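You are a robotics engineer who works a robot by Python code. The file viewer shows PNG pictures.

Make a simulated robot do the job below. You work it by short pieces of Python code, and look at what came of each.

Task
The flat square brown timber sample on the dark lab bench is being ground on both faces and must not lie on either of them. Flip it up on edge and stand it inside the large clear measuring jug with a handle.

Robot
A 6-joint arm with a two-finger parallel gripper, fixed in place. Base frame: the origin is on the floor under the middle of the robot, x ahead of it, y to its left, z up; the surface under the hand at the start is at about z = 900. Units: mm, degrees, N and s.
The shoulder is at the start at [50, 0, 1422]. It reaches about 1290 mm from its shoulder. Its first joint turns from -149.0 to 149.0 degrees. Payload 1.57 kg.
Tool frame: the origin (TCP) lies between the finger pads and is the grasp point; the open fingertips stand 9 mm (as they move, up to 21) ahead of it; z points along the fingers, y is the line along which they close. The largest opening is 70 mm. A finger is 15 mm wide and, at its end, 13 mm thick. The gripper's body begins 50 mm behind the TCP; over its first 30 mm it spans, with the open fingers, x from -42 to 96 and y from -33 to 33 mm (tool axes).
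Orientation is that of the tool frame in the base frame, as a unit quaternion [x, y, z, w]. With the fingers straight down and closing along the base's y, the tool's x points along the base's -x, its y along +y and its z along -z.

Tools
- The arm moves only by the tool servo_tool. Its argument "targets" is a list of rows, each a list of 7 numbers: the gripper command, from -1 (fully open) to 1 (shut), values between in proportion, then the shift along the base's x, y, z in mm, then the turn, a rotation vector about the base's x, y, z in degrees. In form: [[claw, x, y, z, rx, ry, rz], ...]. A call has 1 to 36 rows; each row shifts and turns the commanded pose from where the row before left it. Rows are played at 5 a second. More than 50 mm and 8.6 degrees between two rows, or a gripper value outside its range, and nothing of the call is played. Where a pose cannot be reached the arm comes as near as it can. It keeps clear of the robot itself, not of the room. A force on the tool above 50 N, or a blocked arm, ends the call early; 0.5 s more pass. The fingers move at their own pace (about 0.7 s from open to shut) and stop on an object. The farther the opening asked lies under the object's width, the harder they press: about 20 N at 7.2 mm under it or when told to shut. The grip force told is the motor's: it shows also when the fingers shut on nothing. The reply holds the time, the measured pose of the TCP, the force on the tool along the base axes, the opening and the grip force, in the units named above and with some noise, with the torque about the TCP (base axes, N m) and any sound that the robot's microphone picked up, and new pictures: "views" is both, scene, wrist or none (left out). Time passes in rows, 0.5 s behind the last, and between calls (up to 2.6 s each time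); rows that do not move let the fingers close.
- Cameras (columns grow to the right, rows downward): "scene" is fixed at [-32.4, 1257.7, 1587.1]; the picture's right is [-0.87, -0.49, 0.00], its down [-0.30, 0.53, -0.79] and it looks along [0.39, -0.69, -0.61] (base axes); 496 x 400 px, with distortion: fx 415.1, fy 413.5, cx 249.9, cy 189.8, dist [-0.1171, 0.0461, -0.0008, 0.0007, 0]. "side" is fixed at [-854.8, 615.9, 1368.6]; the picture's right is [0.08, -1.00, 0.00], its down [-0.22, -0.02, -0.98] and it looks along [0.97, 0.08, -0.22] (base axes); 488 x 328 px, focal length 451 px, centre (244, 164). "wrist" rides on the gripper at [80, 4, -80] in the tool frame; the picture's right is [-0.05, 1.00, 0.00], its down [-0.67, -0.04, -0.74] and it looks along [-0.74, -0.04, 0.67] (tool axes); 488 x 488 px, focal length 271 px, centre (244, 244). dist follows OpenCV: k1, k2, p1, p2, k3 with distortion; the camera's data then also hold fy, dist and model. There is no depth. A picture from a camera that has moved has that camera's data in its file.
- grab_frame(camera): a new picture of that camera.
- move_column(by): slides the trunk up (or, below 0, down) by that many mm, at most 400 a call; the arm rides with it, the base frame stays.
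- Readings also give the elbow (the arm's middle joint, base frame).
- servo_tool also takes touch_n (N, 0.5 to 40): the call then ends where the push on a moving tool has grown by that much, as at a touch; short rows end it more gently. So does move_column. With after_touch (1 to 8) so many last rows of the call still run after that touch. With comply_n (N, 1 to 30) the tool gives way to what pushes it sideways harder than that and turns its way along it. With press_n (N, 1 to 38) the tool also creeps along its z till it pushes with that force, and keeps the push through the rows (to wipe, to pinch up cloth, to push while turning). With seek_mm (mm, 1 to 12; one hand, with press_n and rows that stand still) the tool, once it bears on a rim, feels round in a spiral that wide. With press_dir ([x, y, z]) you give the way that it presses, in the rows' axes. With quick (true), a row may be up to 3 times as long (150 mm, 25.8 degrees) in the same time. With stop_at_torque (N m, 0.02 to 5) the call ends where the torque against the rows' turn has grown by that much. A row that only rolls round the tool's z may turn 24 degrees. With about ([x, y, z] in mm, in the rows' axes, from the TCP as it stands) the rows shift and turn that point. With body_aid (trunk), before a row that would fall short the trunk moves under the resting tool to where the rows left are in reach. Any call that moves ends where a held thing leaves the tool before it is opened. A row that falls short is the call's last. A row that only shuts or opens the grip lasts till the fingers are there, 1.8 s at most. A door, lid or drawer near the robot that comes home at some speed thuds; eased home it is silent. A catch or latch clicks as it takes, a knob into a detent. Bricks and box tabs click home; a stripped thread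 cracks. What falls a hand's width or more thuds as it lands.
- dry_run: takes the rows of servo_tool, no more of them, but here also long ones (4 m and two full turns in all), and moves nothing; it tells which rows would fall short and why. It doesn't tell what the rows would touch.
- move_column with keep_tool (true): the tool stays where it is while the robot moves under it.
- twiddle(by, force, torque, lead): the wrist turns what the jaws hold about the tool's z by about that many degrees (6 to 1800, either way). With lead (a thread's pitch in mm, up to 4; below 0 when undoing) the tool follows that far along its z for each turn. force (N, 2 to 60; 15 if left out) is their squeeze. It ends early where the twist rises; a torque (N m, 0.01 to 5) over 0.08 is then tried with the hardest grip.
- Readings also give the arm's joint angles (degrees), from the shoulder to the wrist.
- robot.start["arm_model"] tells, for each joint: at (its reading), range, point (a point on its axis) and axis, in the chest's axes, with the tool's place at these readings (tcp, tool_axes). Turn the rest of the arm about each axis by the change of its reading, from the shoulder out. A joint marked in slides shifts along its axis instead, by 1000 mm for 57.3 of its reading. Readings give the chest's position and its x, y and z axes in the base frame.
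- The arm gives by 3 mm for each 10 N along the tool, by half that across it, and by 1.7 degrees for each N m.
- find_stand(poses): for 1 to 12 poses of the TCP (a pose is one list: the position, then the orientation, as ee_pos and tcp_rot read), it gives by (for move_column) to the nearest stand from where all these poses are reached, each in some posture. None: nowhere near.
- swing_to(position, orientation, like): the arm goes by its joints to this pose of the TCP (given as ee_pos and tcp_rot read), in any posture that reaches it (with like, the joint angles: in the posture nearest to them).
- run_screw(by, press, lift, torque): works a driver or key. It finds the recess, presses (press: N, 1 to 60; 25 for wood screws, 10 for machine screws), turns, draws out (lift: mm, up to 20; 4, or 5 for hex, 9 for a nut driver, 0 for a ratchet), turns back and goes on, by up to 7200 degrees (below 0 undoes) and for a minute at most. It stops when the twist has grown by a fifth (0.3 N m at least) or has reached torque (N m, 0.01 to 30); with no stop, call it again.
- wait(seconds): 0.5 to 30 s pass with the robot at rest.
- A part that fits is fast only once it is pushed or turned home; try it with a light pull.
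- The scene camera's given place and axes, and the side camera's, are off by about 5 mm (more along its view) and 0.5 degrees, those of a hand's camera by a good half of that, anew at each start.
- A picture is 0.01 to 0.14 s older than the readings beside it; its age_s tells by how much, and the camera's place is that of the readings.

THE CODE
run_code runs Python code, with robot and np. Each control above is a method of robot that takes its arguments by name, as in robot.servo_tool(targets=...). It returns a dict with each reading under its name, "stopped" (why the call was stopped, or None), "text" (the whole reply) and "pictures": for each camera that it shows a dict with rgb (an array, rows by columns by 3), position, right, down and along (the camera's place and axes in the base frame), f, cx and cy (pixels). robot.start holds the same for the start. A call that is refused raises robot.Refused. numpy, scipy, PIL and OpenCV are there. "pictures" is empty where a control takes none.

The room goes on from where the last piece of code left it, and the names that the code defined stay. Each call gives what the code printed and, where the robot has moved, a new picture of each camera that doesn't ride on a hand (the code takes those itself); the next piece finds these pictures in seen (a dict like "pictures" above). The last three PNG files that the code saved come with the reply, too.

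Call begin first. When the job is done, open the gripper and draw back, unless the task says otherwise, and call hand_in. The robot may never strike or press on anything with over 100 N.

Request:
begin()

```text
The code runs in /workdir/runs/start0.
t: 0.0
ee_pos: [649.5, 384.5, 1235.8]
tcp_rot: [0.0, 1.0, 0.0, 0.0]
contact_force: [0.2, -0.5, -0.5]
torque: [-0.01, 0.02, -0.03]
grip_width: 69.5
grasp_force: 0.0
joint angles: [-32.5, 0.0, 6.6, 6.6, 0.0, -90.0, 32.5]
elbow: [566.2, 325.9, 1423.5]
trunk travel left (down, up): [-917.0, 53.0]
chest position: [-0.2, 0.6, 1421.5]
chest axes: [[1.0, 0.0, 0.0001], [0.0, 1.0, -0.0001], [-0.0001, 0.0001, 1.0]]
at 0 s; pictures: scene, side
```

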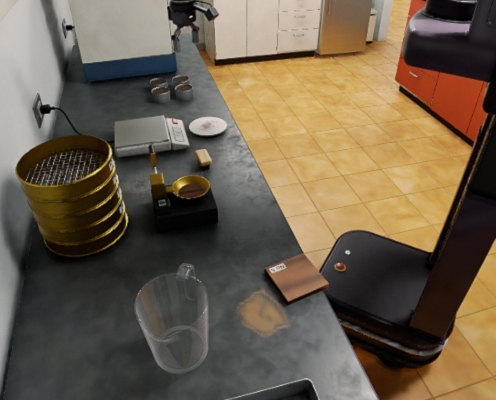

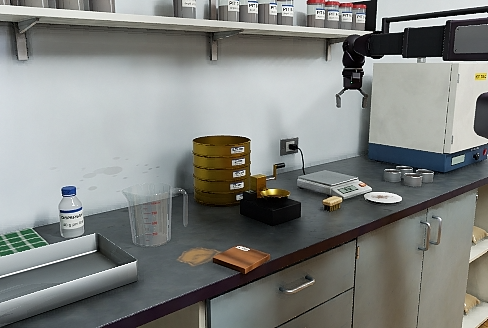

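```python
from PIL import Image
import cv2, json
print({k:v for k,v in robot.start.items() if k not in ('pictures','text')})
P={}
for c in ['scene','side','wrist']:
    r=robot.grab_frame(camera=c)
    P[c]=r['pictures'][c]
    print(c,{k:v for k,v in P[c].items() if k!='rgb'})
def save(img,name,scale=2,box=None):
    im=Image.fromarray(img)
    if box: im=im.crop(box)
    im=im.resize((int(im.width*scale),int(im.height*scale)),Image.LANCZOS)
    im.save(name)
save(P['scene']['rgb'],'a.png',4,(110,220,370,400))
save(P['side']['rgb'],'b.png',5,(100,160,310,300))
save(P['wrist']['rgb'],'c.png',2)
```

```text
{'stopped': None, 't': 0.0, 'ee_pos': [649.5, 384.5, 1235.8], 'tcp_rot': [0.0, 1.0, 0.0, 0.0], 'contact_force': [0.2, -0.5, -0.5], 'torque': [-0.01, 0.02, -0.03], 'grip_width': 69.5, 'grasp_force': 0.0, 'joint angles': [-32.5, 0.0, 6.6, 6.6, 0.0, -90.0, 32.5], 'elbow': [566.2, 325.9, 1423.5], 'trunk travel left (down, up)': [-917.0, 53.0], 'chest position': [-0.2, 0.6, 1421.5], 'chest axes': [[1.0, 0.0, 0.0001], [0.0, 1.0, -0.0001], [-0.0001, 0.0001, 1.0]], 'arm_model': {'at': [-32.5, 0.01, 6.64, 6.64, 0.0, -90.0, 32.5], 'range': [[-147.0, 147.0], [0.0, 0.0], [0.0, 18.0], [0.0, 18.0], [-164.0, 164.0], [-115.0, 115.0], [-172.0, 172.0]], 'point': [[50.1, -0.1, -109.8], [50.1, -0.1, 0.2], [451.5, 255.6, 0.1], [566.1, 328.6, 0.1], [566.1, 328.6, 0.1], [650.4, 382.4, 0.1], [650.4, 382.4, -64.9]], 'axis': [[-0.0001, 0.0001, -1.0], [0.0, 0.0, 0.0], [0.8434, 0.5373, 0.0], [0.8434, 0.5373, 0.0], [0.8434, 0.5373, 0.0], [0.5373, -0.8434, 0.0], [-0.0001, 0.0, -1.0]], 'slides': [False, False, True, True, False, False, False], 'tcp': [650.4, 382.4, -186.0], 'tool_axes': [[-1.0, 0.0, 0.0001], [0.0001, 1.0, 0.0], [-0.0001, 0.0, -1.0]]}}
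scene {'position': array([ -32.4, 1257.7, 1587.1]), 'right': array([-0.8716, -0.4903,  0.    ]), 'down': array([-0.2977,  0.5291, -0.7946]), 'along': array([ 0.3896, -0.6926, -0.6071]), 'f': 415.1, 'cx': 249.9, 'cy': 189.8, 'fy': 413.5, 'dist': array([-0.1171,  0.0461, -0.0008,  0.0007,  0.    ]), 'model': 'radial', 'age_s': 0.051}
side {'position': array([-854.8,  615.9, 1368.6]), 'right': array([ 0.0801, -0.9968,  0.    ]), 'down': array([-0.2201, -0.0177, -0.9753]), 'along': array([ 0.9722,  0.0781, -0.2208]), 'f': 450.6, 'cx': 244.0, 'cy': 164.0, 'age_s': 0.024}
wrist {'position': array([ 570.5,  388.1, 1316.8]), 'right': array([5.200e-02, 9.987e-01, 3.000e-04]), 'down': array([ 0.667 , -0.0351,  0.7443]), 'along': array([ 0.7432, -0.0385, -0.6679]), 'f': 270.9, 'cx': 244.0, 'cy': 244.0, 'age_s': 0.049}
at 0 s; pictures: a.png, b.png, c.png
```

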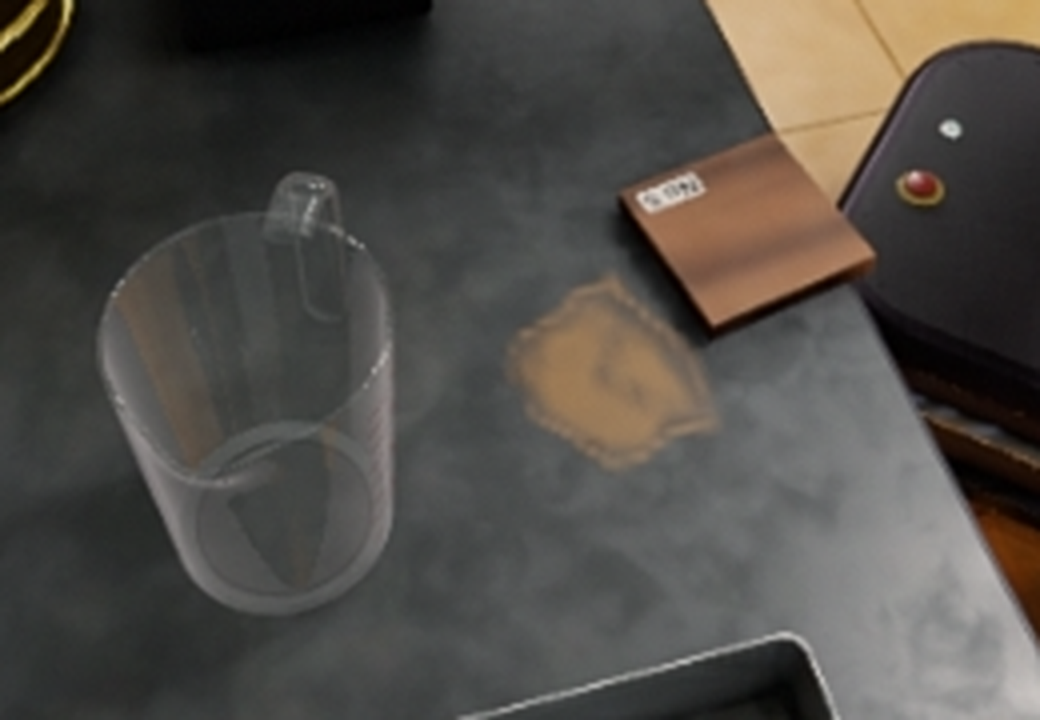

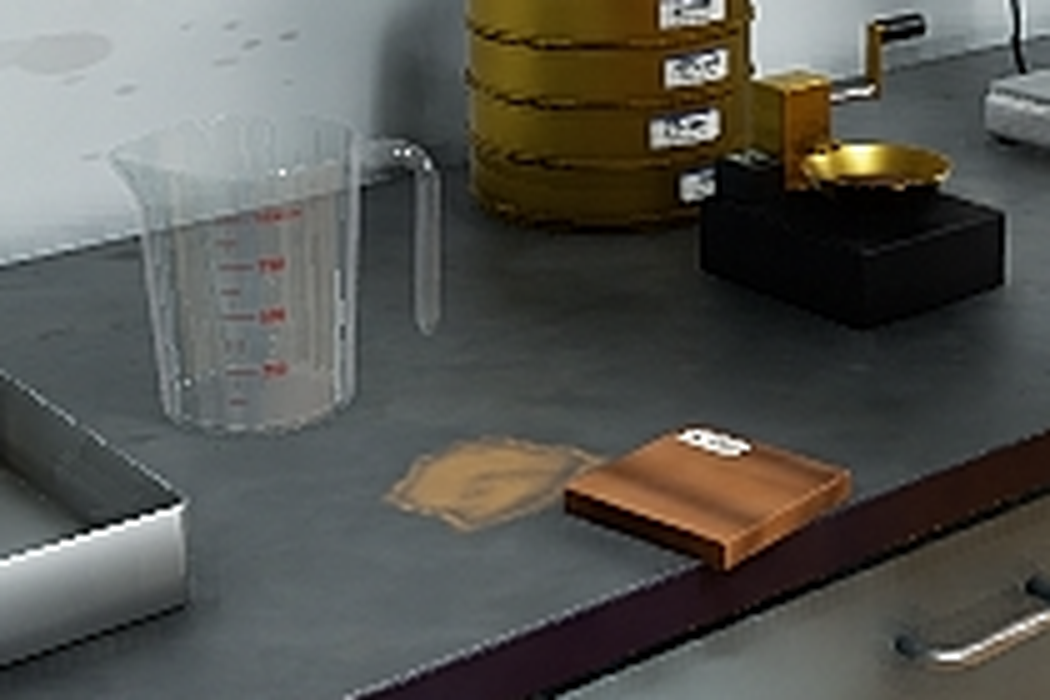

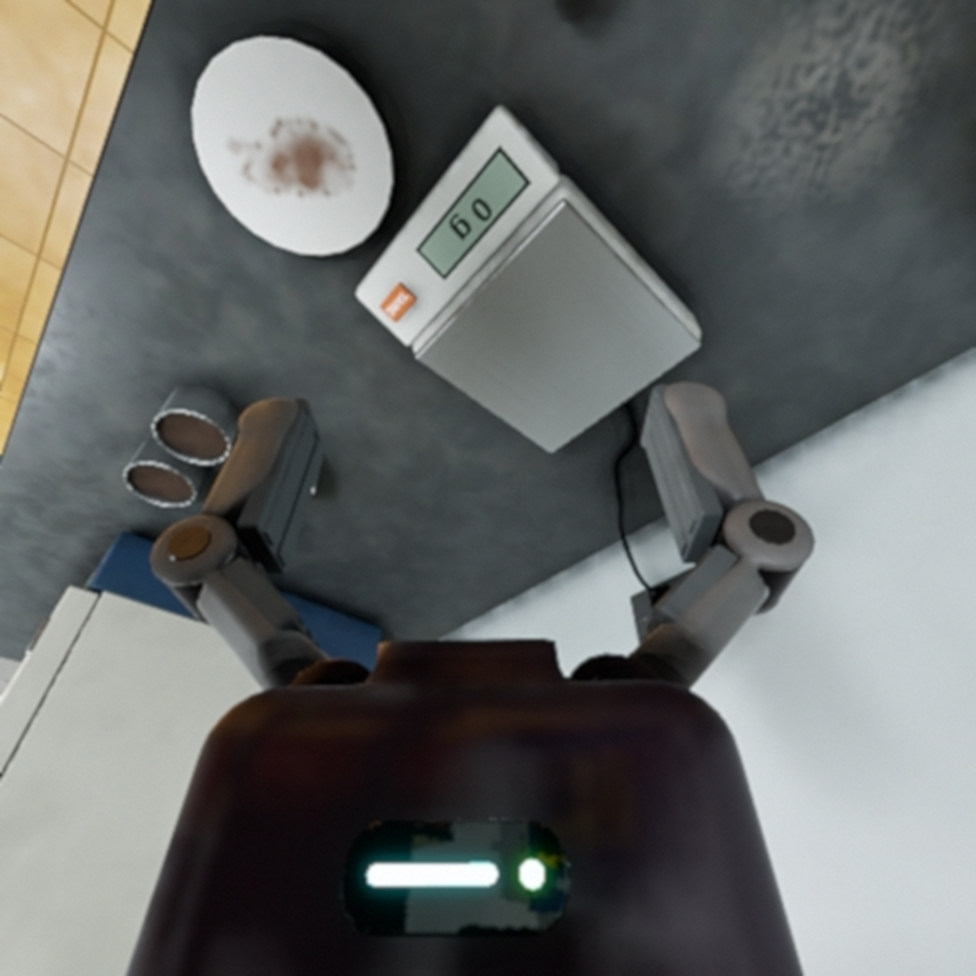

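```python
from scipy.spatial.transform import Rotation as Rot
def ray(c,u,v):
    fy=c.get('fy',c['f'])
    if c.get('dist') is not None:
        K=np.array([[c['f'],0,c['cx']],[0,fy,c['cy']],[0,0,1]])
        x,y=cv2.undistortPoints(np.array([[[u,v]]],float),K,np.array(c['dist'],float))[0,0]
    else: x,y=(u-c['cx'])/c['f'],(v-c['cy'])/fy
    d=np.array(c['along'])+x*np.array(c['right'])+y*np.array(c['down'])
    return np.array(c['position'],float),d/np.linalg.norm(d)
def onz(c,u,v,z):
    o,d=ray(c,u,v); return o+d*(z-o[2])/d[2]
def proj(c,p):
    q=np.atleast_2d(p)-np.array(c['position'])
    z=q@np.array(c['along']); x=q@np.array(c['right'])/z; y=q@np.array(c['down'])/z
    if c.get('dist') is not None:
        k1,k2,p1,p2,k3=c['dist']; r2=x*x+y*y; s=1+k1*r2+k2*r2**2+k3*r2**3
        x,y=x*s+2*p1*x*y+p2*(r2+2*x*x), y*s+p1*(r2+2*y*y)+2*p2*x*y
    return np.stack([c['cx']+c['f']*x,c['cy']+c.get('fy',c['f'])*y],-1)
def tri(*obs):
    A=np.zeros((3,3));b=np.zeros(3);L=[]
    for c,u,v in obs:
        o,d=ray(c,u,v);M=np.eye(3)-np.outer(d,d);A+=M;b+=M@o;L.append((M,o))
    p=np.linalg.solve(A,b)
    return p,[round(float(np.linalg.norm(M@(p-o))),1) for M,o in L]
np.set_printoptions(precision=1,suppress=True)
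S=P['scene'];D=P['side']
def s(u,v): return (S,110+u/4-0.5,220+v/4-0.5)
def d(u,v): return (D,100+u/5-0.5,160+v/5-0.5)
for n,a,b in [('label',s(618,193),d(680,427)),('far right',s(775,134),d(850,472)),('near right',s(877,256),d(725,541)),('near left',s(713,328),d(566,487))]:
    print(n,tri(a,b),onz(*a,915),onz(*b,915))
print('edge')
for a in [s(705,0),s(775,133),s(857,290),s(1040,650),(S,196,45)]: print(onz(*a,900))
for a in [d(350,697),d(680,565),d(1050,430)]: print(onz(*a,900))
print('jug bottom',onz(*s(290,520),900),onz(*d(260,410),900), tri(s(290,520),d(260,410)))
print('jug top',tri(s(245,345),d(245,143)))
print('spout',tri(s(195,482),d(110,155)))
print('handle',tri(s(305,185),d(425,155)))
```

```text
label (array([234.8, 721.2, 910.5]), [6.3, 6.3]) [236.8 717.3 915. ] [212.1 723.3 915. ]
far right (array([181.1, 634.3, 909.6]), [2.7, 2.7]) [180.8 635.9 915. ] [163.8 635.7 915. ]
near right (array([ 98.7, 689.6, 910. ]), [2.5, 2.5]) [ 99.  690.9 915. ] [ 84.1 690.2 915. ]
near left (array([154.3, 771.5, 908.3]), [2.3, 2.3]) [153.7 773.7 915. ] [135.7 770.4 915. ]
edge
[270.5 536.8 900. ]
[185.9 621.2 900. ]
[102.8 704.7 900. ]
[-41.5 852.  900. ]
[1260.1 -469.9  900. ]
[-38.7 833.  900. ]
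[ 89.  711.2 900. ]
[258.9 533.3 900. ]
jug bottom [279.5 957.8 900. ] [252.2 953.2 900. ] (array([280.5, 958.1, 891.1]), [4.4, 4.4])
jug top (array([ 279.1,  963.2, 1040. ]), [0.8, 0.8])
spout (array([ 254.4, 1026.1, 1040.7]), [1.9, 1.9])
handle (array([ 316.9,  872.9, 1025.8]), [0.9, 0.9])
at 0 s; pictures: none, as the robot has not moved
```

```python
print(robot.dry_run(targets=[[-1,0,0,-200,0,0,0]])['text'])
print(robot.dry_run(targets=[[-1,-500,250,0,0,0,50],[-1,0,0,-150,0,0,0]])['text'])
def Rtool(zdir,xdir):
    z=np.array(zdir,float);z/=np.linalg.norm(z);x=np.array(xdir,float);x-=z*(x@z);x/=np.linalg.norm(x)
    return Rot.from_matrix(np.stack([x,np.cross(z,x),z],1))
a=np.radians(56);n=np.array([np.cos(a),np.sin(a),0]);t=np.array([np.sin(a),-np.cos(a),0])
for p in [(140,662,905),(120,635,905),(100,605,905)]:
  for sg in (1,-1):
    print(p,sg,robot.find_stand(poses=[list(p)+list(Rtool(n,sg*t).as_quat())])['text'])
```

```text
would fall short: row 1 (row 1: the arm can't take that pose from this posture; short by 200.0 mm and 0.0 degrees; the last pose is in reach with the trunk moved by -200.0 mm; with body_aid the robot looks for a place from which the rows are in reach)
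would fall short: row 2 (row 2: the arm can't take that pose from this posture; short by 150.0 mm and 0.0 degrees; the last pose is in reach with the trunk moved by -150.0 mm; with body_aid the robot looks for a place from which the rows are in reach)
(140, 662, 905) 1 by: None
(140, 662, 905) -1 by: None
(120, 635, 905) 1 by: None
(120, 635, 905) -1 by: None
(100, 605, 905) 1 by: None
(100, 605, 905) -1 by: None
at 0 s; pictures: scene, side
```

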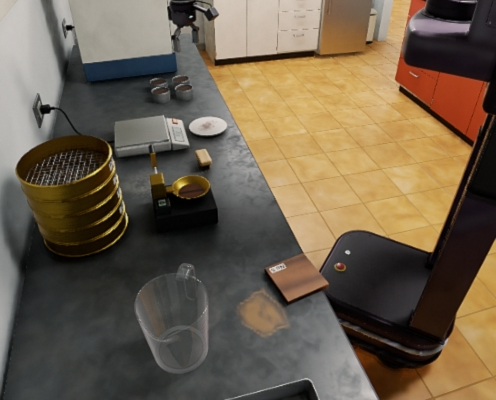

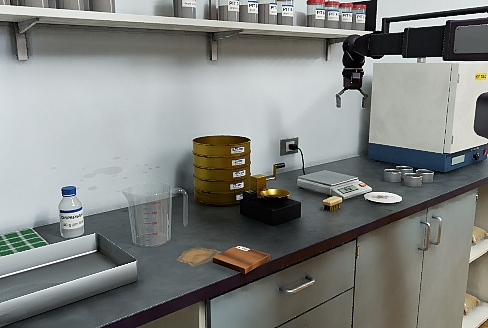

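```python
print(robot.find_stand(poses=[[140,662,1000,0,1,0,0]])['text'])
for p in [(140,662,905),(140,662,1200),(200,800,905),(200,800,1200)]:
  for az in (56,70,85):
    a=np.radians(az);n=np.array([np.cos(a),np.sin(a),0]);t=np.array([np.sin(a),-np.cos(a),0])
    print(p,az,[robot.find_stand(poses=[list(map(float,p))+list(map(float,Rtool(n,x).as_quat()))])['text'] for x in (t,-t,[0,0,1],[0,0,-1])])
```

```text
by: None
(140, 662, 905) 56 ['by: None', 'by: None', 'by: None', 'by: None']
(140, 662, 905) 70 ['by: None', 'by: None', 'by: None', 'by: None']
(140, 662, 905) 85 ['by: None', 'by: None', 'by: None', 'by: None']
(140, 662, 1200) 56 ['by: None', 'by: None', 'by: None', 'by: None']
(140, 662, 1200) 70 ['by: None', 'by: None', 'by: None', 'by: None']
(140, 662, 1200) 85 ['by: None', 'by: None', 'by: None', 'by: None']
(200, 800, 905) 56 ['by: None', 'by: None', 'by: None', 'by: None']
(200, 800, 905) 70 ['by: None', 'by: None', 'by: None', 'by: None']
(200, 800, 905) 85 ['by: None', 'by: None', 'by: None', 'by: None']
(200, 800, 1200) 56 ['by: None', 'by: None', 'by: None', 'by: None']
(200, 800, 1200) 70 ['by: None', 'by: None', 'by: None', 'by: None']
(200, 800, 1200) 85 ['by: None', 'by: None', 'by: None', 'by: None']
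at 0 s; pictures: scene, side
```

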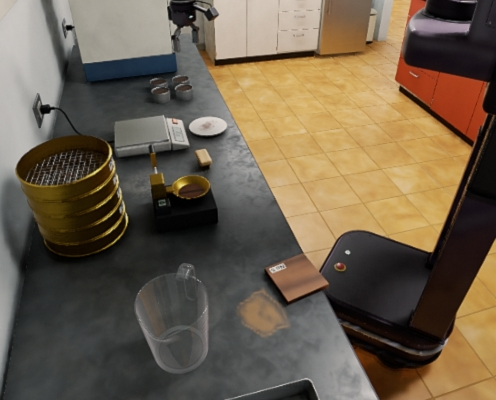

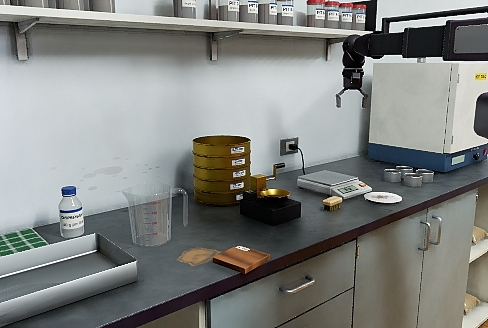

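```python
cur=robot.start
def pose(r=None):
    r=r or cur
    return np.array(r['ee_pos'],float),Rot.from_quat(r['tcp_rot'])
def dry(p,R,g=-1):
    p0,R0=pose()
    return robot.dry_run(targets=[[g]+list(map(float,np.array(p)-p0))+list(map(float,(R*R0.inv()).as_rotvec(degrees=True)))])['text']
print(robot.find_stand(poses=[[649.5,384.5,1235.8,0,1,0,0]])['text'],robot.find_stand(poses=[[649.5,384.5,1135.8,0,1,0,0]])['text'],robot.find_stand(poses=[[649.5,384.5,1115.8,0,1,0,0]])['text'])
a=np.radians(56);n=np.array([np.cos(a),np.sin(a),0]);t=np.array([np.sin(a),-np.cos(a),0])
for p in [(140,662,905),(120,635,905),(100,605,905),(140,662,1421.5),(120,635,1421.5),(100,605,1421.5)]:
  for sg in (1,-1):
    print(p,sg,dry(p,Rtool(n,sg*t)))
```

```text
by: 0.0 by: -100.0 by: None
(140, 662, 905) 1 would fall short: row 1 (row 1: the arm can't take that pose from this posture; short by 666.0 mm and 156.0 degrees; no clear posture reaches the last pose from here; with body_aid the robot looks for a place from which the rows are in reach)
(140, 662, 905) -1 would fall short: row 1 (row 1: the arm can't take that pose from this posture; short by 665.0 mm and 94.0 degrees; no clear posture reaches the last pose from here; with body_aid the robot looks for a place from which the rows are in reach)
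(120, 635, 905) 1 would fall short: row 1 (row 1: the arm can't take that pose from this posture; short by 670.0 mm and 156.0 degrees; no clear posture reaches the last pose from here; with body_aid the robot looks for a place from which the rows are in reach)
(120, 635, 905) -1 would fall short: row 1 (row 1: the arm can't take that pose from this posture; short by 670.0 mm and 94.0 degrees; no clear posture reaches the last pose from here; with body_aid the robot looks for a place from which the rows are in reach)
(100, 605, 905) 1 would fall short: row 1 (row 1: the arm can't take that pose from this posture; short by 676.0 mm and 156.0 degrees; no clear posture reaches the last pose from here; with body_aid the robot looks for a place from which the rows are in reach)
(100, 605, 905) -1 would fall short: row 1 (row 1: the arm can't take that pose from this posture; short by 676.0 mm and 94.0 degrees; no clear posture reaches the last pose from here; with body_aid the robot looks for a place from which the rows are in reach)
(140, 662, 1421.5) 1 would fall short: row 1 (row 1: the arm can't take that pose from this posture; short by 606.0 mm and 155.0 degrees; another posture of the arm reaches the last pose; with body_aid the robot looks for a place from which the rows are in reach)
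(140, 662, 1421.5) -1 would fall short: row 1 (row 1: the arm can't take that pose from this posture; short by 605.0 mm and 95.0 degrees; another posture of the arm reaches the last pose; with body_aid the robot looks for a place from which the rows are in reach)
(120, 635, 1421.5) 1 would fall short: row 1 (row 1: the arm can't take that pose from this posture; short by 611.0 mm and 155.0 degrees; no clear posture reaches the last pose from here; it does with the tool turned by [0.0, 0.0, -15.0] degrees about the base axes; with body_aid the robot looks for a place from which the rows are in reach)
(120, 635, 1421.5) -1 would fall short: row 1 (row 1: the arm can't take that pose from this posture; short by 611.0 mm and 95.0 degrees; no clear posture reaches the last pose from here; it does with the tool turned by [0.0, 0.0, -15.0] degrees about the base axes; with body_aid the robot looks for a place from which the rows are in reach)
(100, 605, 1421.5) 1 would fall short: row 1 (row 1: the arm can't take that pose from this posture; short by 617.0 mm and 155.0 degrees; no clear posture reaches the last pose from here; it does with the tool turned by [0.0, 0.0, -15.0] degrees about the base axes; with body_aid the robot looks for a place from which the rows are in reach)
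(100, 605, 1421.5) -1 would fall short: row 1 (row 1: the arm can't take that pose from this posture; short by 617.0 mm and 95.0 degrees; no clear posture reaches the last pose from here; it does with the tool turned by [0.0, 0.0, -15.0] degrees about the base axes; with body_aid the robot looks for a place from which the rows are in reach)
at 0 s; pictures: scene, side
```

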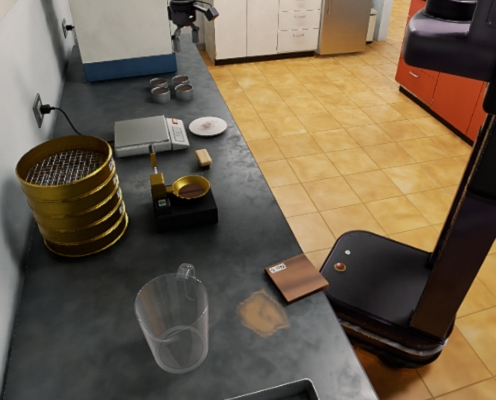

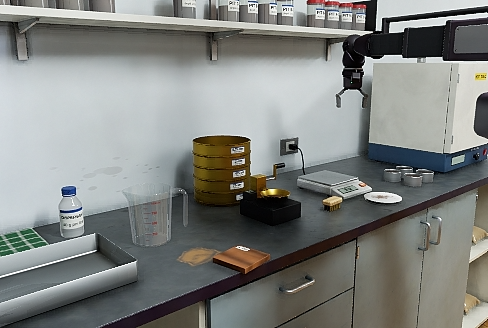

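```python
AM=robot.start['arm_model']
def fk(q,chest):
    p=np.array(AM['tcp'],float);R=np.array(AM['tool_axes'],float).T
    R=Rot.from_matrix(R)
    for i in range(6,-1,-1):
        dq=q[i]-AM['at'][i];ax=np.array(AM['axis'][i],float)
        if np.linalg.norm(ax)==0: continue
        ax/=np.linalg.norm(ax)
        if AM['slides'][i]: p=p+ax*dq*1000/57.3
        else:
            r=Rot.from_rotvec(ax*np.radians(dq));pt=np.array(AM['point'][i]);p=pt+r.apply(p-pt);R=r*R
    return p+np.array(chest),R
print(fk(cur['joint angles'],cur['chest position']))
G=-1
def show(r):
    print({k:r[k] for k in ('t','ee_pos','tcp_rot','contact_force','torque','grip_width','grasp_force','joint angles','chest position','stopped') if k in r})
    for l in r['text'].split('\n'):
        if any(w in l.lower() for w in ('sound','short','heard','thud','click')): print('  !!',l)
def servo(rows,**kw):
    global cur
    cur=robot.servo_tool(targets=[[float(x) for x in r] for r in rows],**kw);show(cur);return cur
def col(by,**kw):
    global cur
    cur=robot.move_column(by=float(by),**kw);show(cur);return cur
def rows_to(p,R=None,g=None,step=25,astep=5,start=None):
    p0,R0=start or pose()
    R=R0 if R is None else R
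    dp=np.array(p,float)-p0;rv=(R*R0.inv()).as_rotvec(degrees=True)
    N=int(max(1,np.ceil(np.linalg.norm(dp)/step),np.ceil(np.linalg.norm(rv)/astep)))
    return [[G if g is None else g]+list(dp/N)+list(rv/N)]*N
def go(p,R=None,g=None,step=25,astep=5,**kw):
    rows=rows_to(p,R,g,step,astep)
    for i in range(0,len(rows),36):
        r=servo(rows[i:i+36],**kw)
        if r['stopped']: break
    return r
def nd(az): a=np.radians(az);return np.array([np.cos(a),np.sin(a),0])
def Rdown(az): return Rtool([0,0,-1],-nd(az))
def wr(name=None,scale=2):
    c=robot.grab_frame(camera='wrist')['pictures']['wrist']
    if name: save(c['rgb'],name,scale)
    return c
rows=rows_to([150,690,1235.8],Rdown(45))
print(robot.dry_run(targets=[[float(x) for x in r] for r in rows])['text'])
go([150,690,1235.8],Rdown(45))
W1=wr('c.png')
```

```text
(array([ 649. ,  382.2, 1235.5]), Rotation.from_matrix(array([[-1.,  0., -0.],
                            [ 0.,  1.,  0.],
                            [ 0.,  0., -1.]])))
every row is in reach
{'t': 5.8, 'ee_pos': [152.3, 686.8, 1235.9], 'tcp_rot': [-0.381, 0.925, 0.0, 0.001], 'contact_force': [0.2, 0.1, -0.4], 'torque': [0.01, -0.01, -0.05], 'grip_width': 69.5, 'grasp_force': 0.1, 'joint angles': [-81.6, 0.0, 6.1, 6.1, 0.0, -90.0, 36.7], 'chest position': [-0.3, 0.5, 1421.5], 'stopped': None}
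at 6 s; pictures: scene, side, c.png
```

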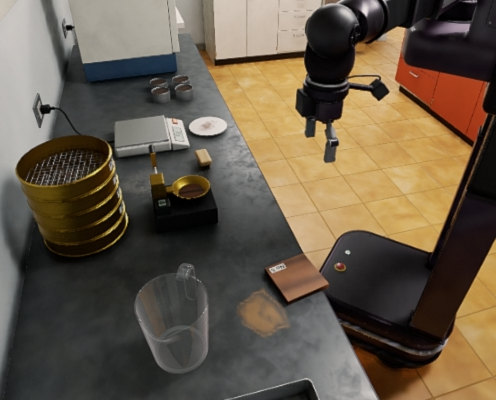

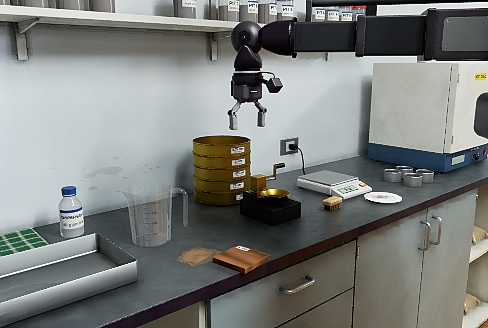

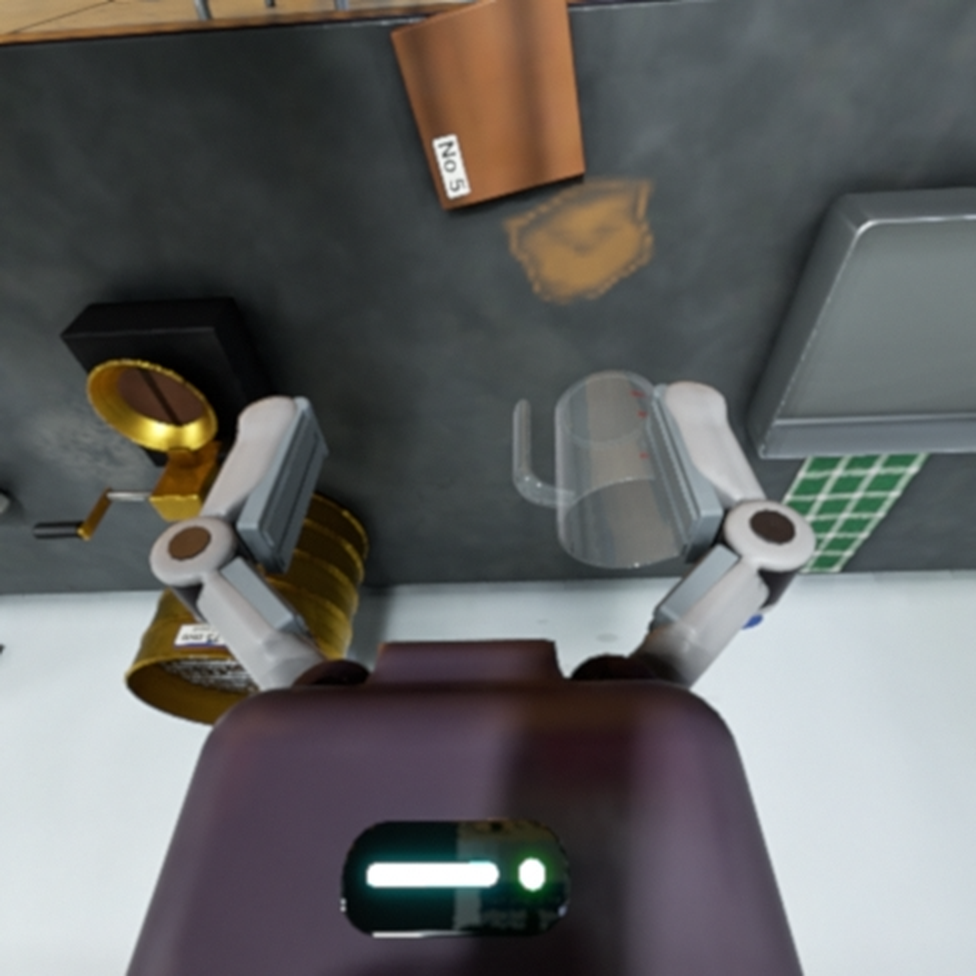

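```python
cur=robot.wait(seconds=1);show(cur)
go(np.array([280,958,1235.8])-70*nd(45),Rdown(45))
cur=robot.wait(seconds=1);show(cur)
J1=wr('a.png')
go(np.array([280,958,1235.8])-60*nd(110),Rdown(110))
cur=robot.wait(seconds=1);show(cur)
J2=wr('b.png')
```

```text
{'t': 6.8, 'ee_pos': [151.7, 687.2, 1234.3], 'tcp_rot': [-0.381, 0.925, 0.0, 0.001], 'contact_force': [-0.2, 0.2, 0.0], 'torque': [0.03, 0.0, 0.02], 'grip_width': 69.5, 'grasp_force': 0.1, 'joint angles': [-81.5, 0.0, 6.2, 6.2, 0.0, -90.0, 36.7], 'chest position': [-0.4, 0.6, 1421.5], 'stopped': None}
{'t': 9.4, 'ee_pos': [231.3, 908.7, 1235.6], 'tcp_rot': [-0.385, 0.923, 0.001, 0.001], 'contact_force': [-1.0, -0.4, 0.5], 'torque': [0.0, -0.01, 0.01], 'grip_width': 69.5, 'grasp_force': 0.0, 'joint angles': [-78.7, 0.0, 12.8, 12.8, 0.0, -90.0, 33.4], 'chest position': [-0.5, 0.3, 1421.5], 'stopped': None}
{'t': 10.4, 'ee_pos': [231.3, 909.0, 1235.4], 'tcp_rot': [-0.385, 0.923, 0.001, 0.001], 'contact_force': [0.2, 0.6, -0.2], 'torque': [0.0, 0.02, -0.03], 'grip_width': 69.5, 'grasp_force': 0.2, 'joint angles': [-78.7, 0.0, 12.8, 12.8, -0.1, -89.9, 33.4], 'chest position': [-0.3, 0.7, 1421.5], 'stopped': None}
{'t': 13.6, 'ee_pos': [300.0, 901.6, 1234.8], 'tcp_rot': [0.82, -0.572, 0.002, 0.002], 'contact_force': [-1.3, -0.4, -0.9], 'torque': [-0.01, 0.0, 0.0], 'grip_width': 69.5, 'grasp_force': 0.0, 'joint angles': [-74.5, 0.0, 13.0, 13.0, -0.1, -90.3, -35.7], 'chest position': [-0.4, 0.5, 1421.5], 'stopped': None}
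{'t': 14.6, 'ee_pos': [300.1, 901.7, 1234.7], 'tcp_rot': [0.82, -0.573, 0.002, 0.001], 'contact_force': [-0.2, 0.5, 0.5], 'torque': [0.0, -0.01, 0.01], 'grip_width': 69.5, 'grasp_force': 0.1, 'joint angles': [-74.5, 0.0, 13.0, 13.0, -0.1, -90.3, -35.6], 'chest position': [-0.3, 0.6, 1421.5], 'stopped': None}
at 15 s; pictures: scene, side, a.png, b.png
```

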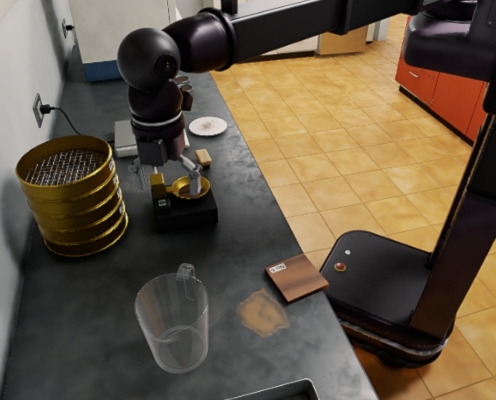

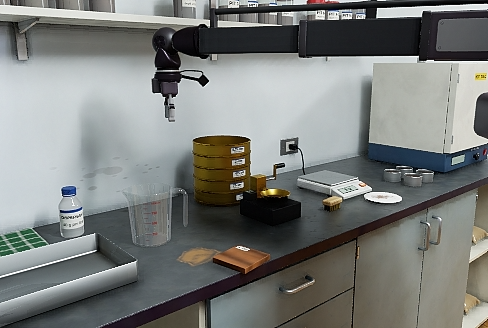

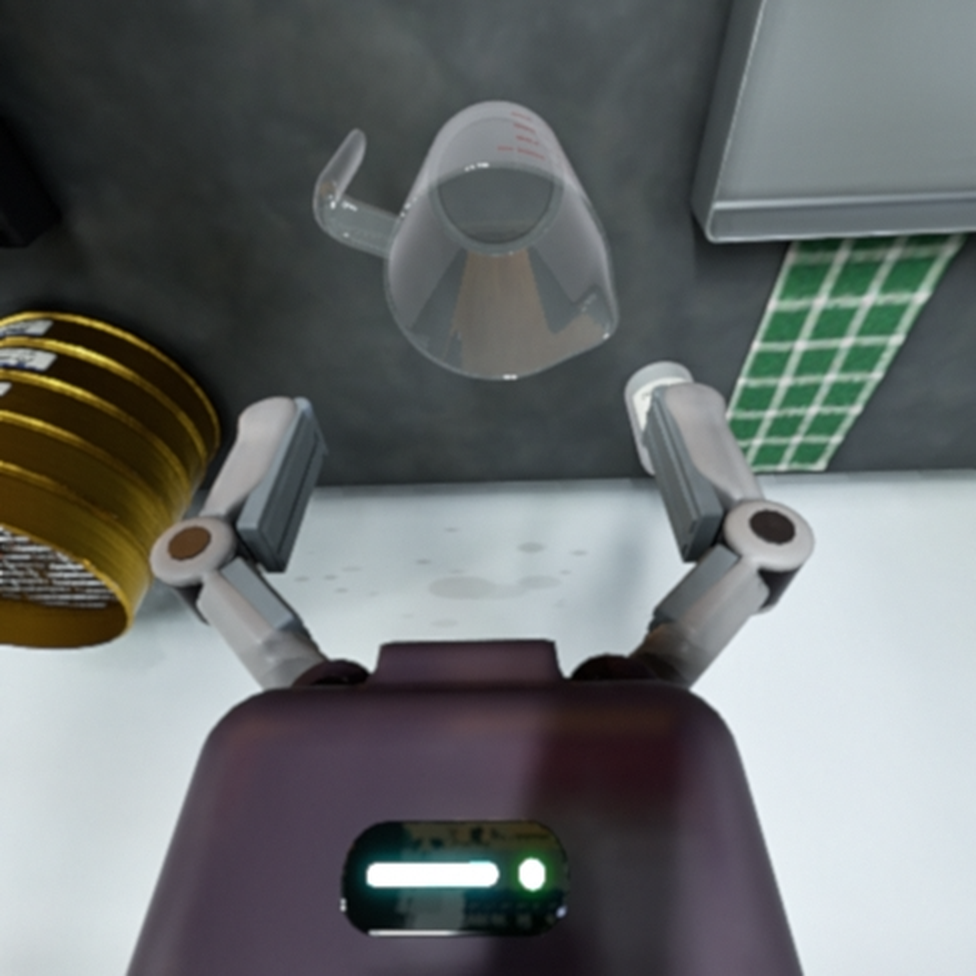

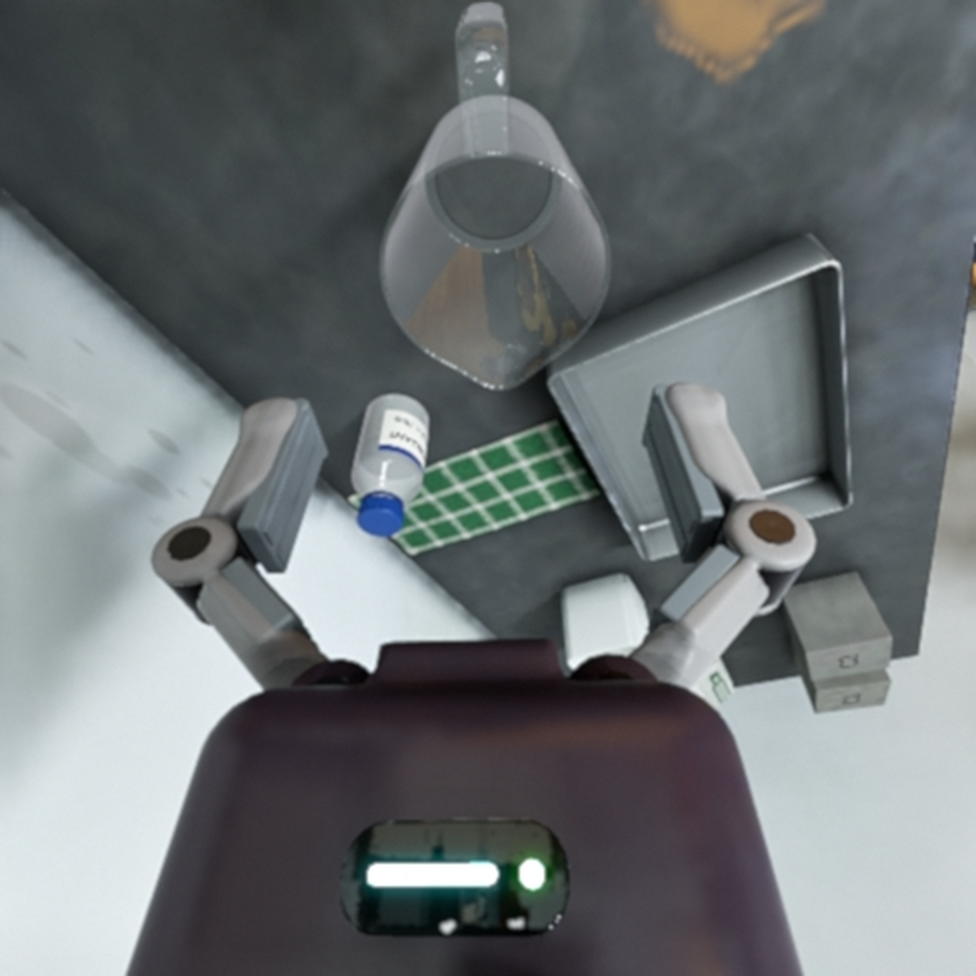

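```python
def enh(img,lo=40,hi=190):
    return np.clip((img.astype(float)-lo)*255/(hi-lo),0,255).astype(np.uint8)
save(enh(J1['rgb']),'a.png',6,(170,40,330,200))
save(enh(J2['rgb']),'b.png',6,(170,40,330,200))
```

```text
at 15 s; pictures: a.png, b.png
```

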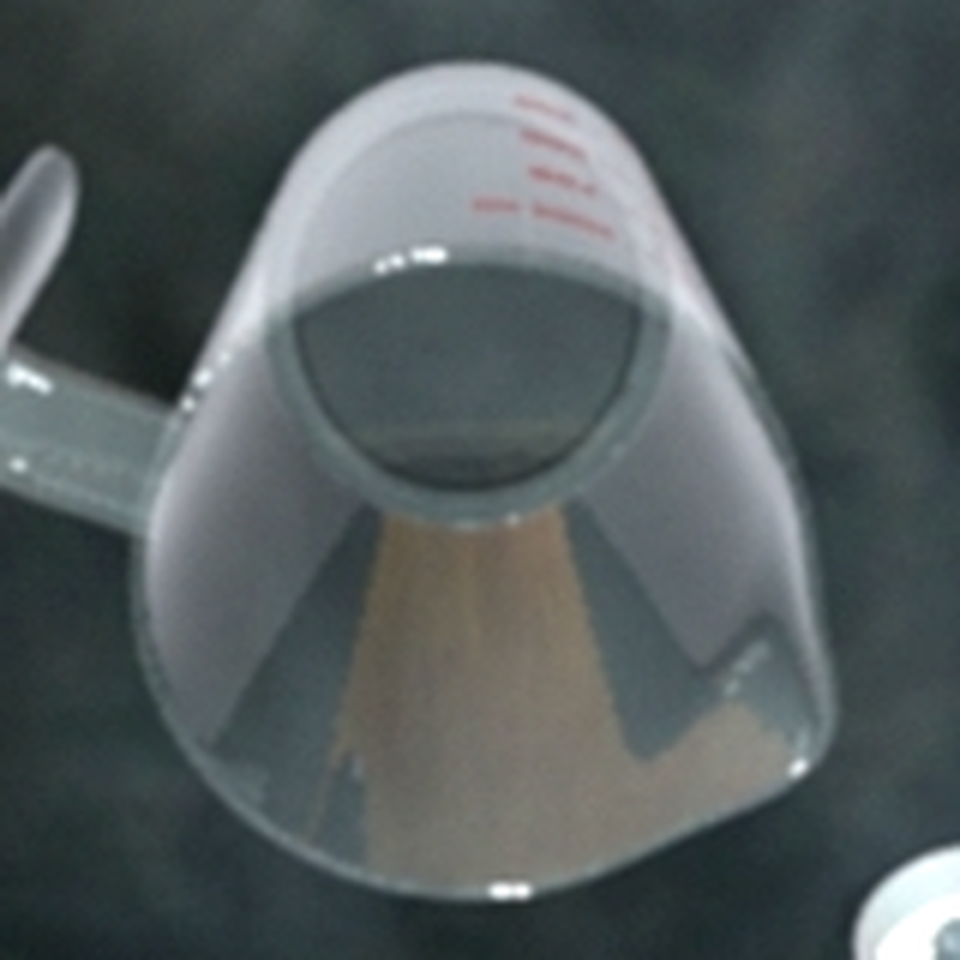

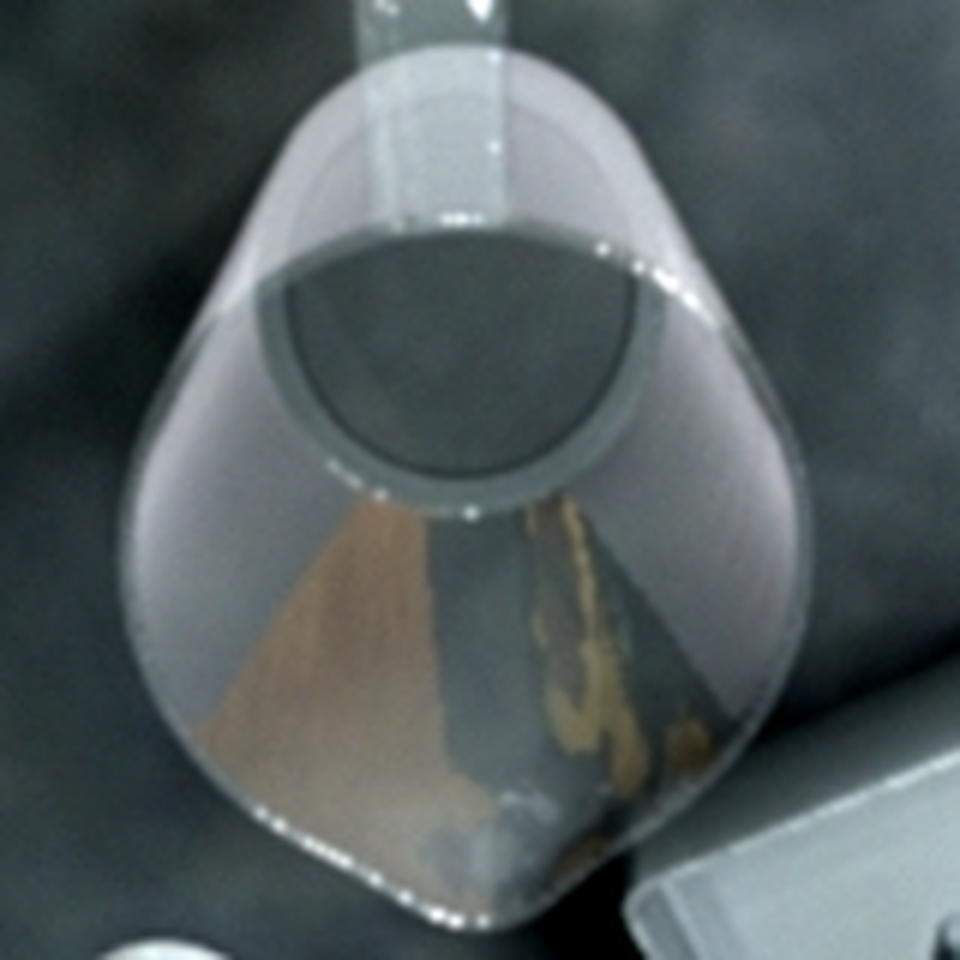

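```python
from scipy.optimize import least_squares
def cv(u,v): return (170+u/6-0.5,40+v/6-0.5)
rim1=[(132,580),(160,705),(240,815),(350,877),(470,900),(165,440),(230,345),(330,272),(450,245),(570,258),(680,312)]
rim2=[(120,560),(140,670),(200,757),(150,410),(225,300),(330,235),(460,213),(590,235),(700,295),(785,420),(815,540),(795,660),(745,748)]
bo1=[(470,62),(380,85),(310,140),(560,78),(620,130),(265,300),(290,410),(360,495),(470,528),(580,490),(650,400),(675,300)]
bo2=[(465,43),(370,65),(300,125),(560,65),(620,115),(255,300),(290,415),(365,490),(465,515),(570,485),(640,400),(668,300)]
in1=[(295,310),(320,405),(380,468),(470,492),(560,462),(620,395),(645,310),(470,110),(370,145),(310,220)]
in2=[(287,290),(312,385),(375,452),(465,478),(555,450),(615,380),(638,290),(465,92),(340,150),(590,150)]
def fitc(obs,z0,fixz=False):
    def f(x):
        z=z0 if fixz else x[3]
        return [np.linalg.norm(onz(c,*cv(*p),z)[:2]-x[:2])-x[2] for c,ps in obs for p in ps]+([x[3]-z0] if fixz else [])
    r=least_squares(f,[280,958,55,z0]);return r.x,np.round(np.std(r.fun),2)
print('rim',fitc([(J1,rim1),(J2,rim2)],1040))
print('bot',fitc([(J1,bo1),(J2,bo2)],900),fitc([(J1,bo1),(J2,bo2)],903,True))
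print('in',fitc([(J1,in1),(J2,in2)],900),fitc([(J1,in1),(J2,in2)],900,True))
print('spout',tri((J1,*cv(820,760)),(J2,*cv(480,928))))
go([150,690,1235.8],Rdown(45))
col(-200)
cur=robot.wait(seconds=1);show(cur)
W2=wr('c.png')
```

```text
rim (array([ 277.7,  957.9,   61.9, 1036. ]), np.float64(0.51))
bot (array([277.3, 957.8,  51.3, 886.6]), np.float64(0.96)) (array([276. , 953.1,  49.5, 903. ]), np.float64(2.21))
in (array([277.3, 957.5,  42.4, 887.7]), np.float64(0.29)) (array([276.6, 954.2,  40.9, 900. ]), np.float64(1.48))
spout (array([ 252.9, 1026.7, 1036.8]), [0.4, 0.4])
{'t': 17.9, 'ee_pos': [155.6, 696.2, 1235.3], 'tcp_rot': [-0.4, 0.916, -0.001, 0.003], 'contact_force': [-0.5, 0.7, 0.1], 'torque': [-0.01, 0.0, -0.01], 'grip_width': 69.5, 'grasp_force': 0.1, 'joint angles': [-81.4, 0.0, 6.4, 6.4, -0.3, -89.9, 34.2], 'chest position': [-0.5, 0.5, 1421.5], 'stopped': None}
  !! out of reach, approached as far as the arm can: row 14 (row 14: the arm can't take that pose from this posture; short by 10.0 mm and 2.0 degrees)
{'t': 20.7, 'ee_pos': [154.3, 696.4, 1036.0], 'tcp_rot': [-0.401, 0.916, -0.001, 0.003], 'contact_force': [0.3, 0.2, -0.3], 'torque': [0.0, 0.0, 0.02], 'grip_width': 69.5, 'grasp_force': 0.0, 'joint angles': [-81.5, 0.0, 6.4, 6.4, -0.3, -90.0, 34.2], 'chest position': [-0.4, -0.1, 1221.5], 'stopped': None}
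{'t': 21.7, 'ee_pos': [154.3, 696.5, 1035.9], 'tcp_rot': [-0.401, 0.916, -0.001, 0.003], 'contact_force': [-0.1, -0.1, -0.3], 'torque': [0.03, -0.02, -0.01], 'grip_width': 69.5, 'grasp_force': 0.0, 'joint angles': [-81.5, 0.0, 6.4, 6.4, -0.3, -90.0, 34.2], 'chest position': [-0.4, 0.0, 1221.5], 'stopped': None}
at 22 s; pictures: scene, side, c.png
```

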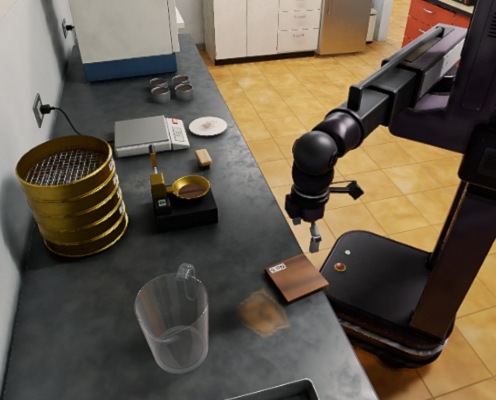

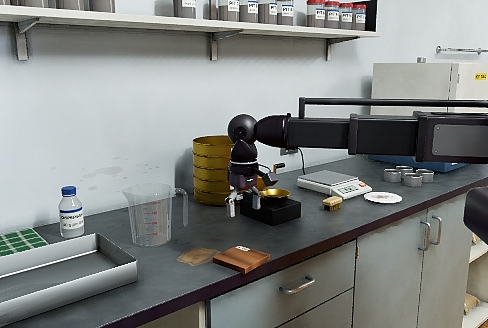

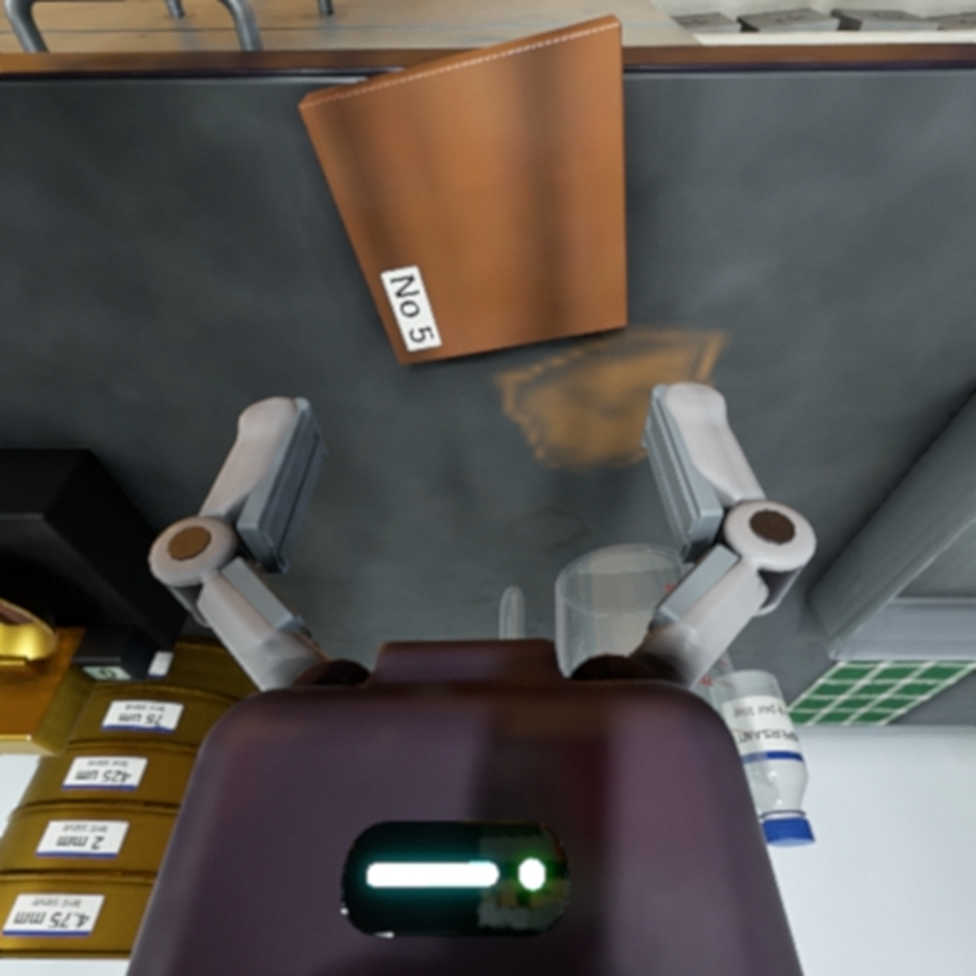

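```python
def h(u,v): return (u/2-0.5,v/2-0.5)
for nme,a,b in [('label',(447,211),(402,366)),('far',(585,174),(627,325)),('nearL',(391,33),(298,107))]:
    print(nme,tri((W1,*h(*a)),(W2,*h(*b))))
for z in (900,905,910,915):
    C=np.array([onz(W2,*h(*p),z) for p in [(402,366),(627,325),(621,27),(298,107)]])
    print(z,C[:,:2].tolist(),np.linalg.norm(C-np.roll(C,1,0),axis=1))
def hmove(xy,az=None,g=None,step=25,astep=5,**kw):
    p0,R0=pose()
    dp=np.array([xy[0]-p0[0],xy[1]-p0[1],0.])
    if az is None: da=0
    else:
        x=-R0.as_matrix()[:,0];da=(az-np.degrees(np.arctan2(x[1],x[0]))+180)%360-180
    N=int(max(1,np.ceil(np.linalg.norm(dp)/step),np.ceil(abs(da)/astep)))
    return servo([[G if g is None else g]+list(dp/N)+[0,0,da/N]]*N,**kw)
hmove([130,715],0)
cur=robot.wait(seconds=1);show(cur)
W3=wr('a.png')
hmove([160,670],110)
cur=robot.wait(seconds=1);show(cur)
W4=wr('b.png')
```

```text
label (array([230.2, 714.9, 909.6]), [0.4, 0.4])
far (array([148. , 771.8, 907. ]), [0.7, 0.7])
nearL (array([174.6, 629.9, 908.4]), [0.4, 0.4])
900 [[236.6485320917182, 718.0538256115791], [149.04248332914253, 776.4253497925955], [90.72263469579613, 690.1341353768815], [177.902974299895, 629.9114939120393]] [105.9 105.3 104.2 106. ]
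905 [[233.39775263816824, 716.2603847558938], [147.82810668271895, 773.2750627216379], [90.86390306641918, 688.9896877856012], [176.01773547377007, 630.1669217615967]] [103.5 102.8 101.7 103.5]
910 [[230.14697318461833, 714.4669439002087], [146.61373003629535, 770.1247756506804], [91.00517143704224, 687.8452401943208], [174.1324966476451, 630.4223496111541]] [101.  100.4  99.3 101. ]
915 [[226.89619373106837, 712.6735030445234], [145.39935338987178, 766.9744885797228], [91.14643980766529, 686.7007926030404], [172.24725782152018, 630.6777774607116]] [98.5 97.9 96.9 98.6]
{'t': 24.4, 'ee_pos': [131.7, 715.0, 1036.7], 'tcp_rot': [0.002, 1.0, 0.0, 0.0], 'contact_force': [0.4, -0.6, -0.3], 'torque': [0.0, -0.01, 0.02], 'grip_width': 69.5, 'grasp_force': 0.0, 'joint angles': [-83.5, 0.0, 6.9, 6.9, 0.0, -90.0, 83.7], 'chest position': [-0.5, 0.0, 1221.5], 'stopped': None}
{'t': 25.4, 'ee_pos': [131.8, 715.0, 1036.7], 'tcp_rot': [0.002, 1.0, 0.0, 0.0], 'contact_force': [-1.3, 0.5, 0.4], 'torque': [-0.01, 0.0, -0.01], 'grip_width': 69.5, 'grasp_force': 0.1, 'joint angles': [-83.5, 0.0, 6.9, 6.9, 0.0, -90.0, 83.7], 'chest position': [-0.5, 0.0, 1221.5], 'stopped': None}
{'t': 30.5, 'ee_pos': [158.2, 668.2, 1035.4], 'tcp_rot': [0.82, -0.572, -0.001, 0.0], 'contact_force': [0.2, 0.5, 0.1], 'torque': [0.03, 0.0, 0.01], 'grip_width': 69.5, 'grasp_force': 0.0, 'joint angles': [-80.8, 0.0, 5.6, 5.6, 0.2, -89.9, -29.6], 'chest position': [-0.5, 0.0, 1221.5], 'stopped': None}
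{'t': 31.5, 'ee_pos': [158.3, 668.2, 1035.4], 'tcp_rot': [0.82, -0.572, -0.001, 0.0], 'contact_force': [-1.0, 0.5, 0.5], 'torque': [0.03, 0.0, -0.02], 'grip_width': 69.5, 'grasp_force': 0.1, 'joint angles': [-80.8, 0.0, 5.6, 5.6, 0.2, -89.9, -29.4], 'chest position': [-0.4, 0.0, 1221.5], 'stopped': None}
at 31 s; pictures: scene, side, a.png, b.png
```

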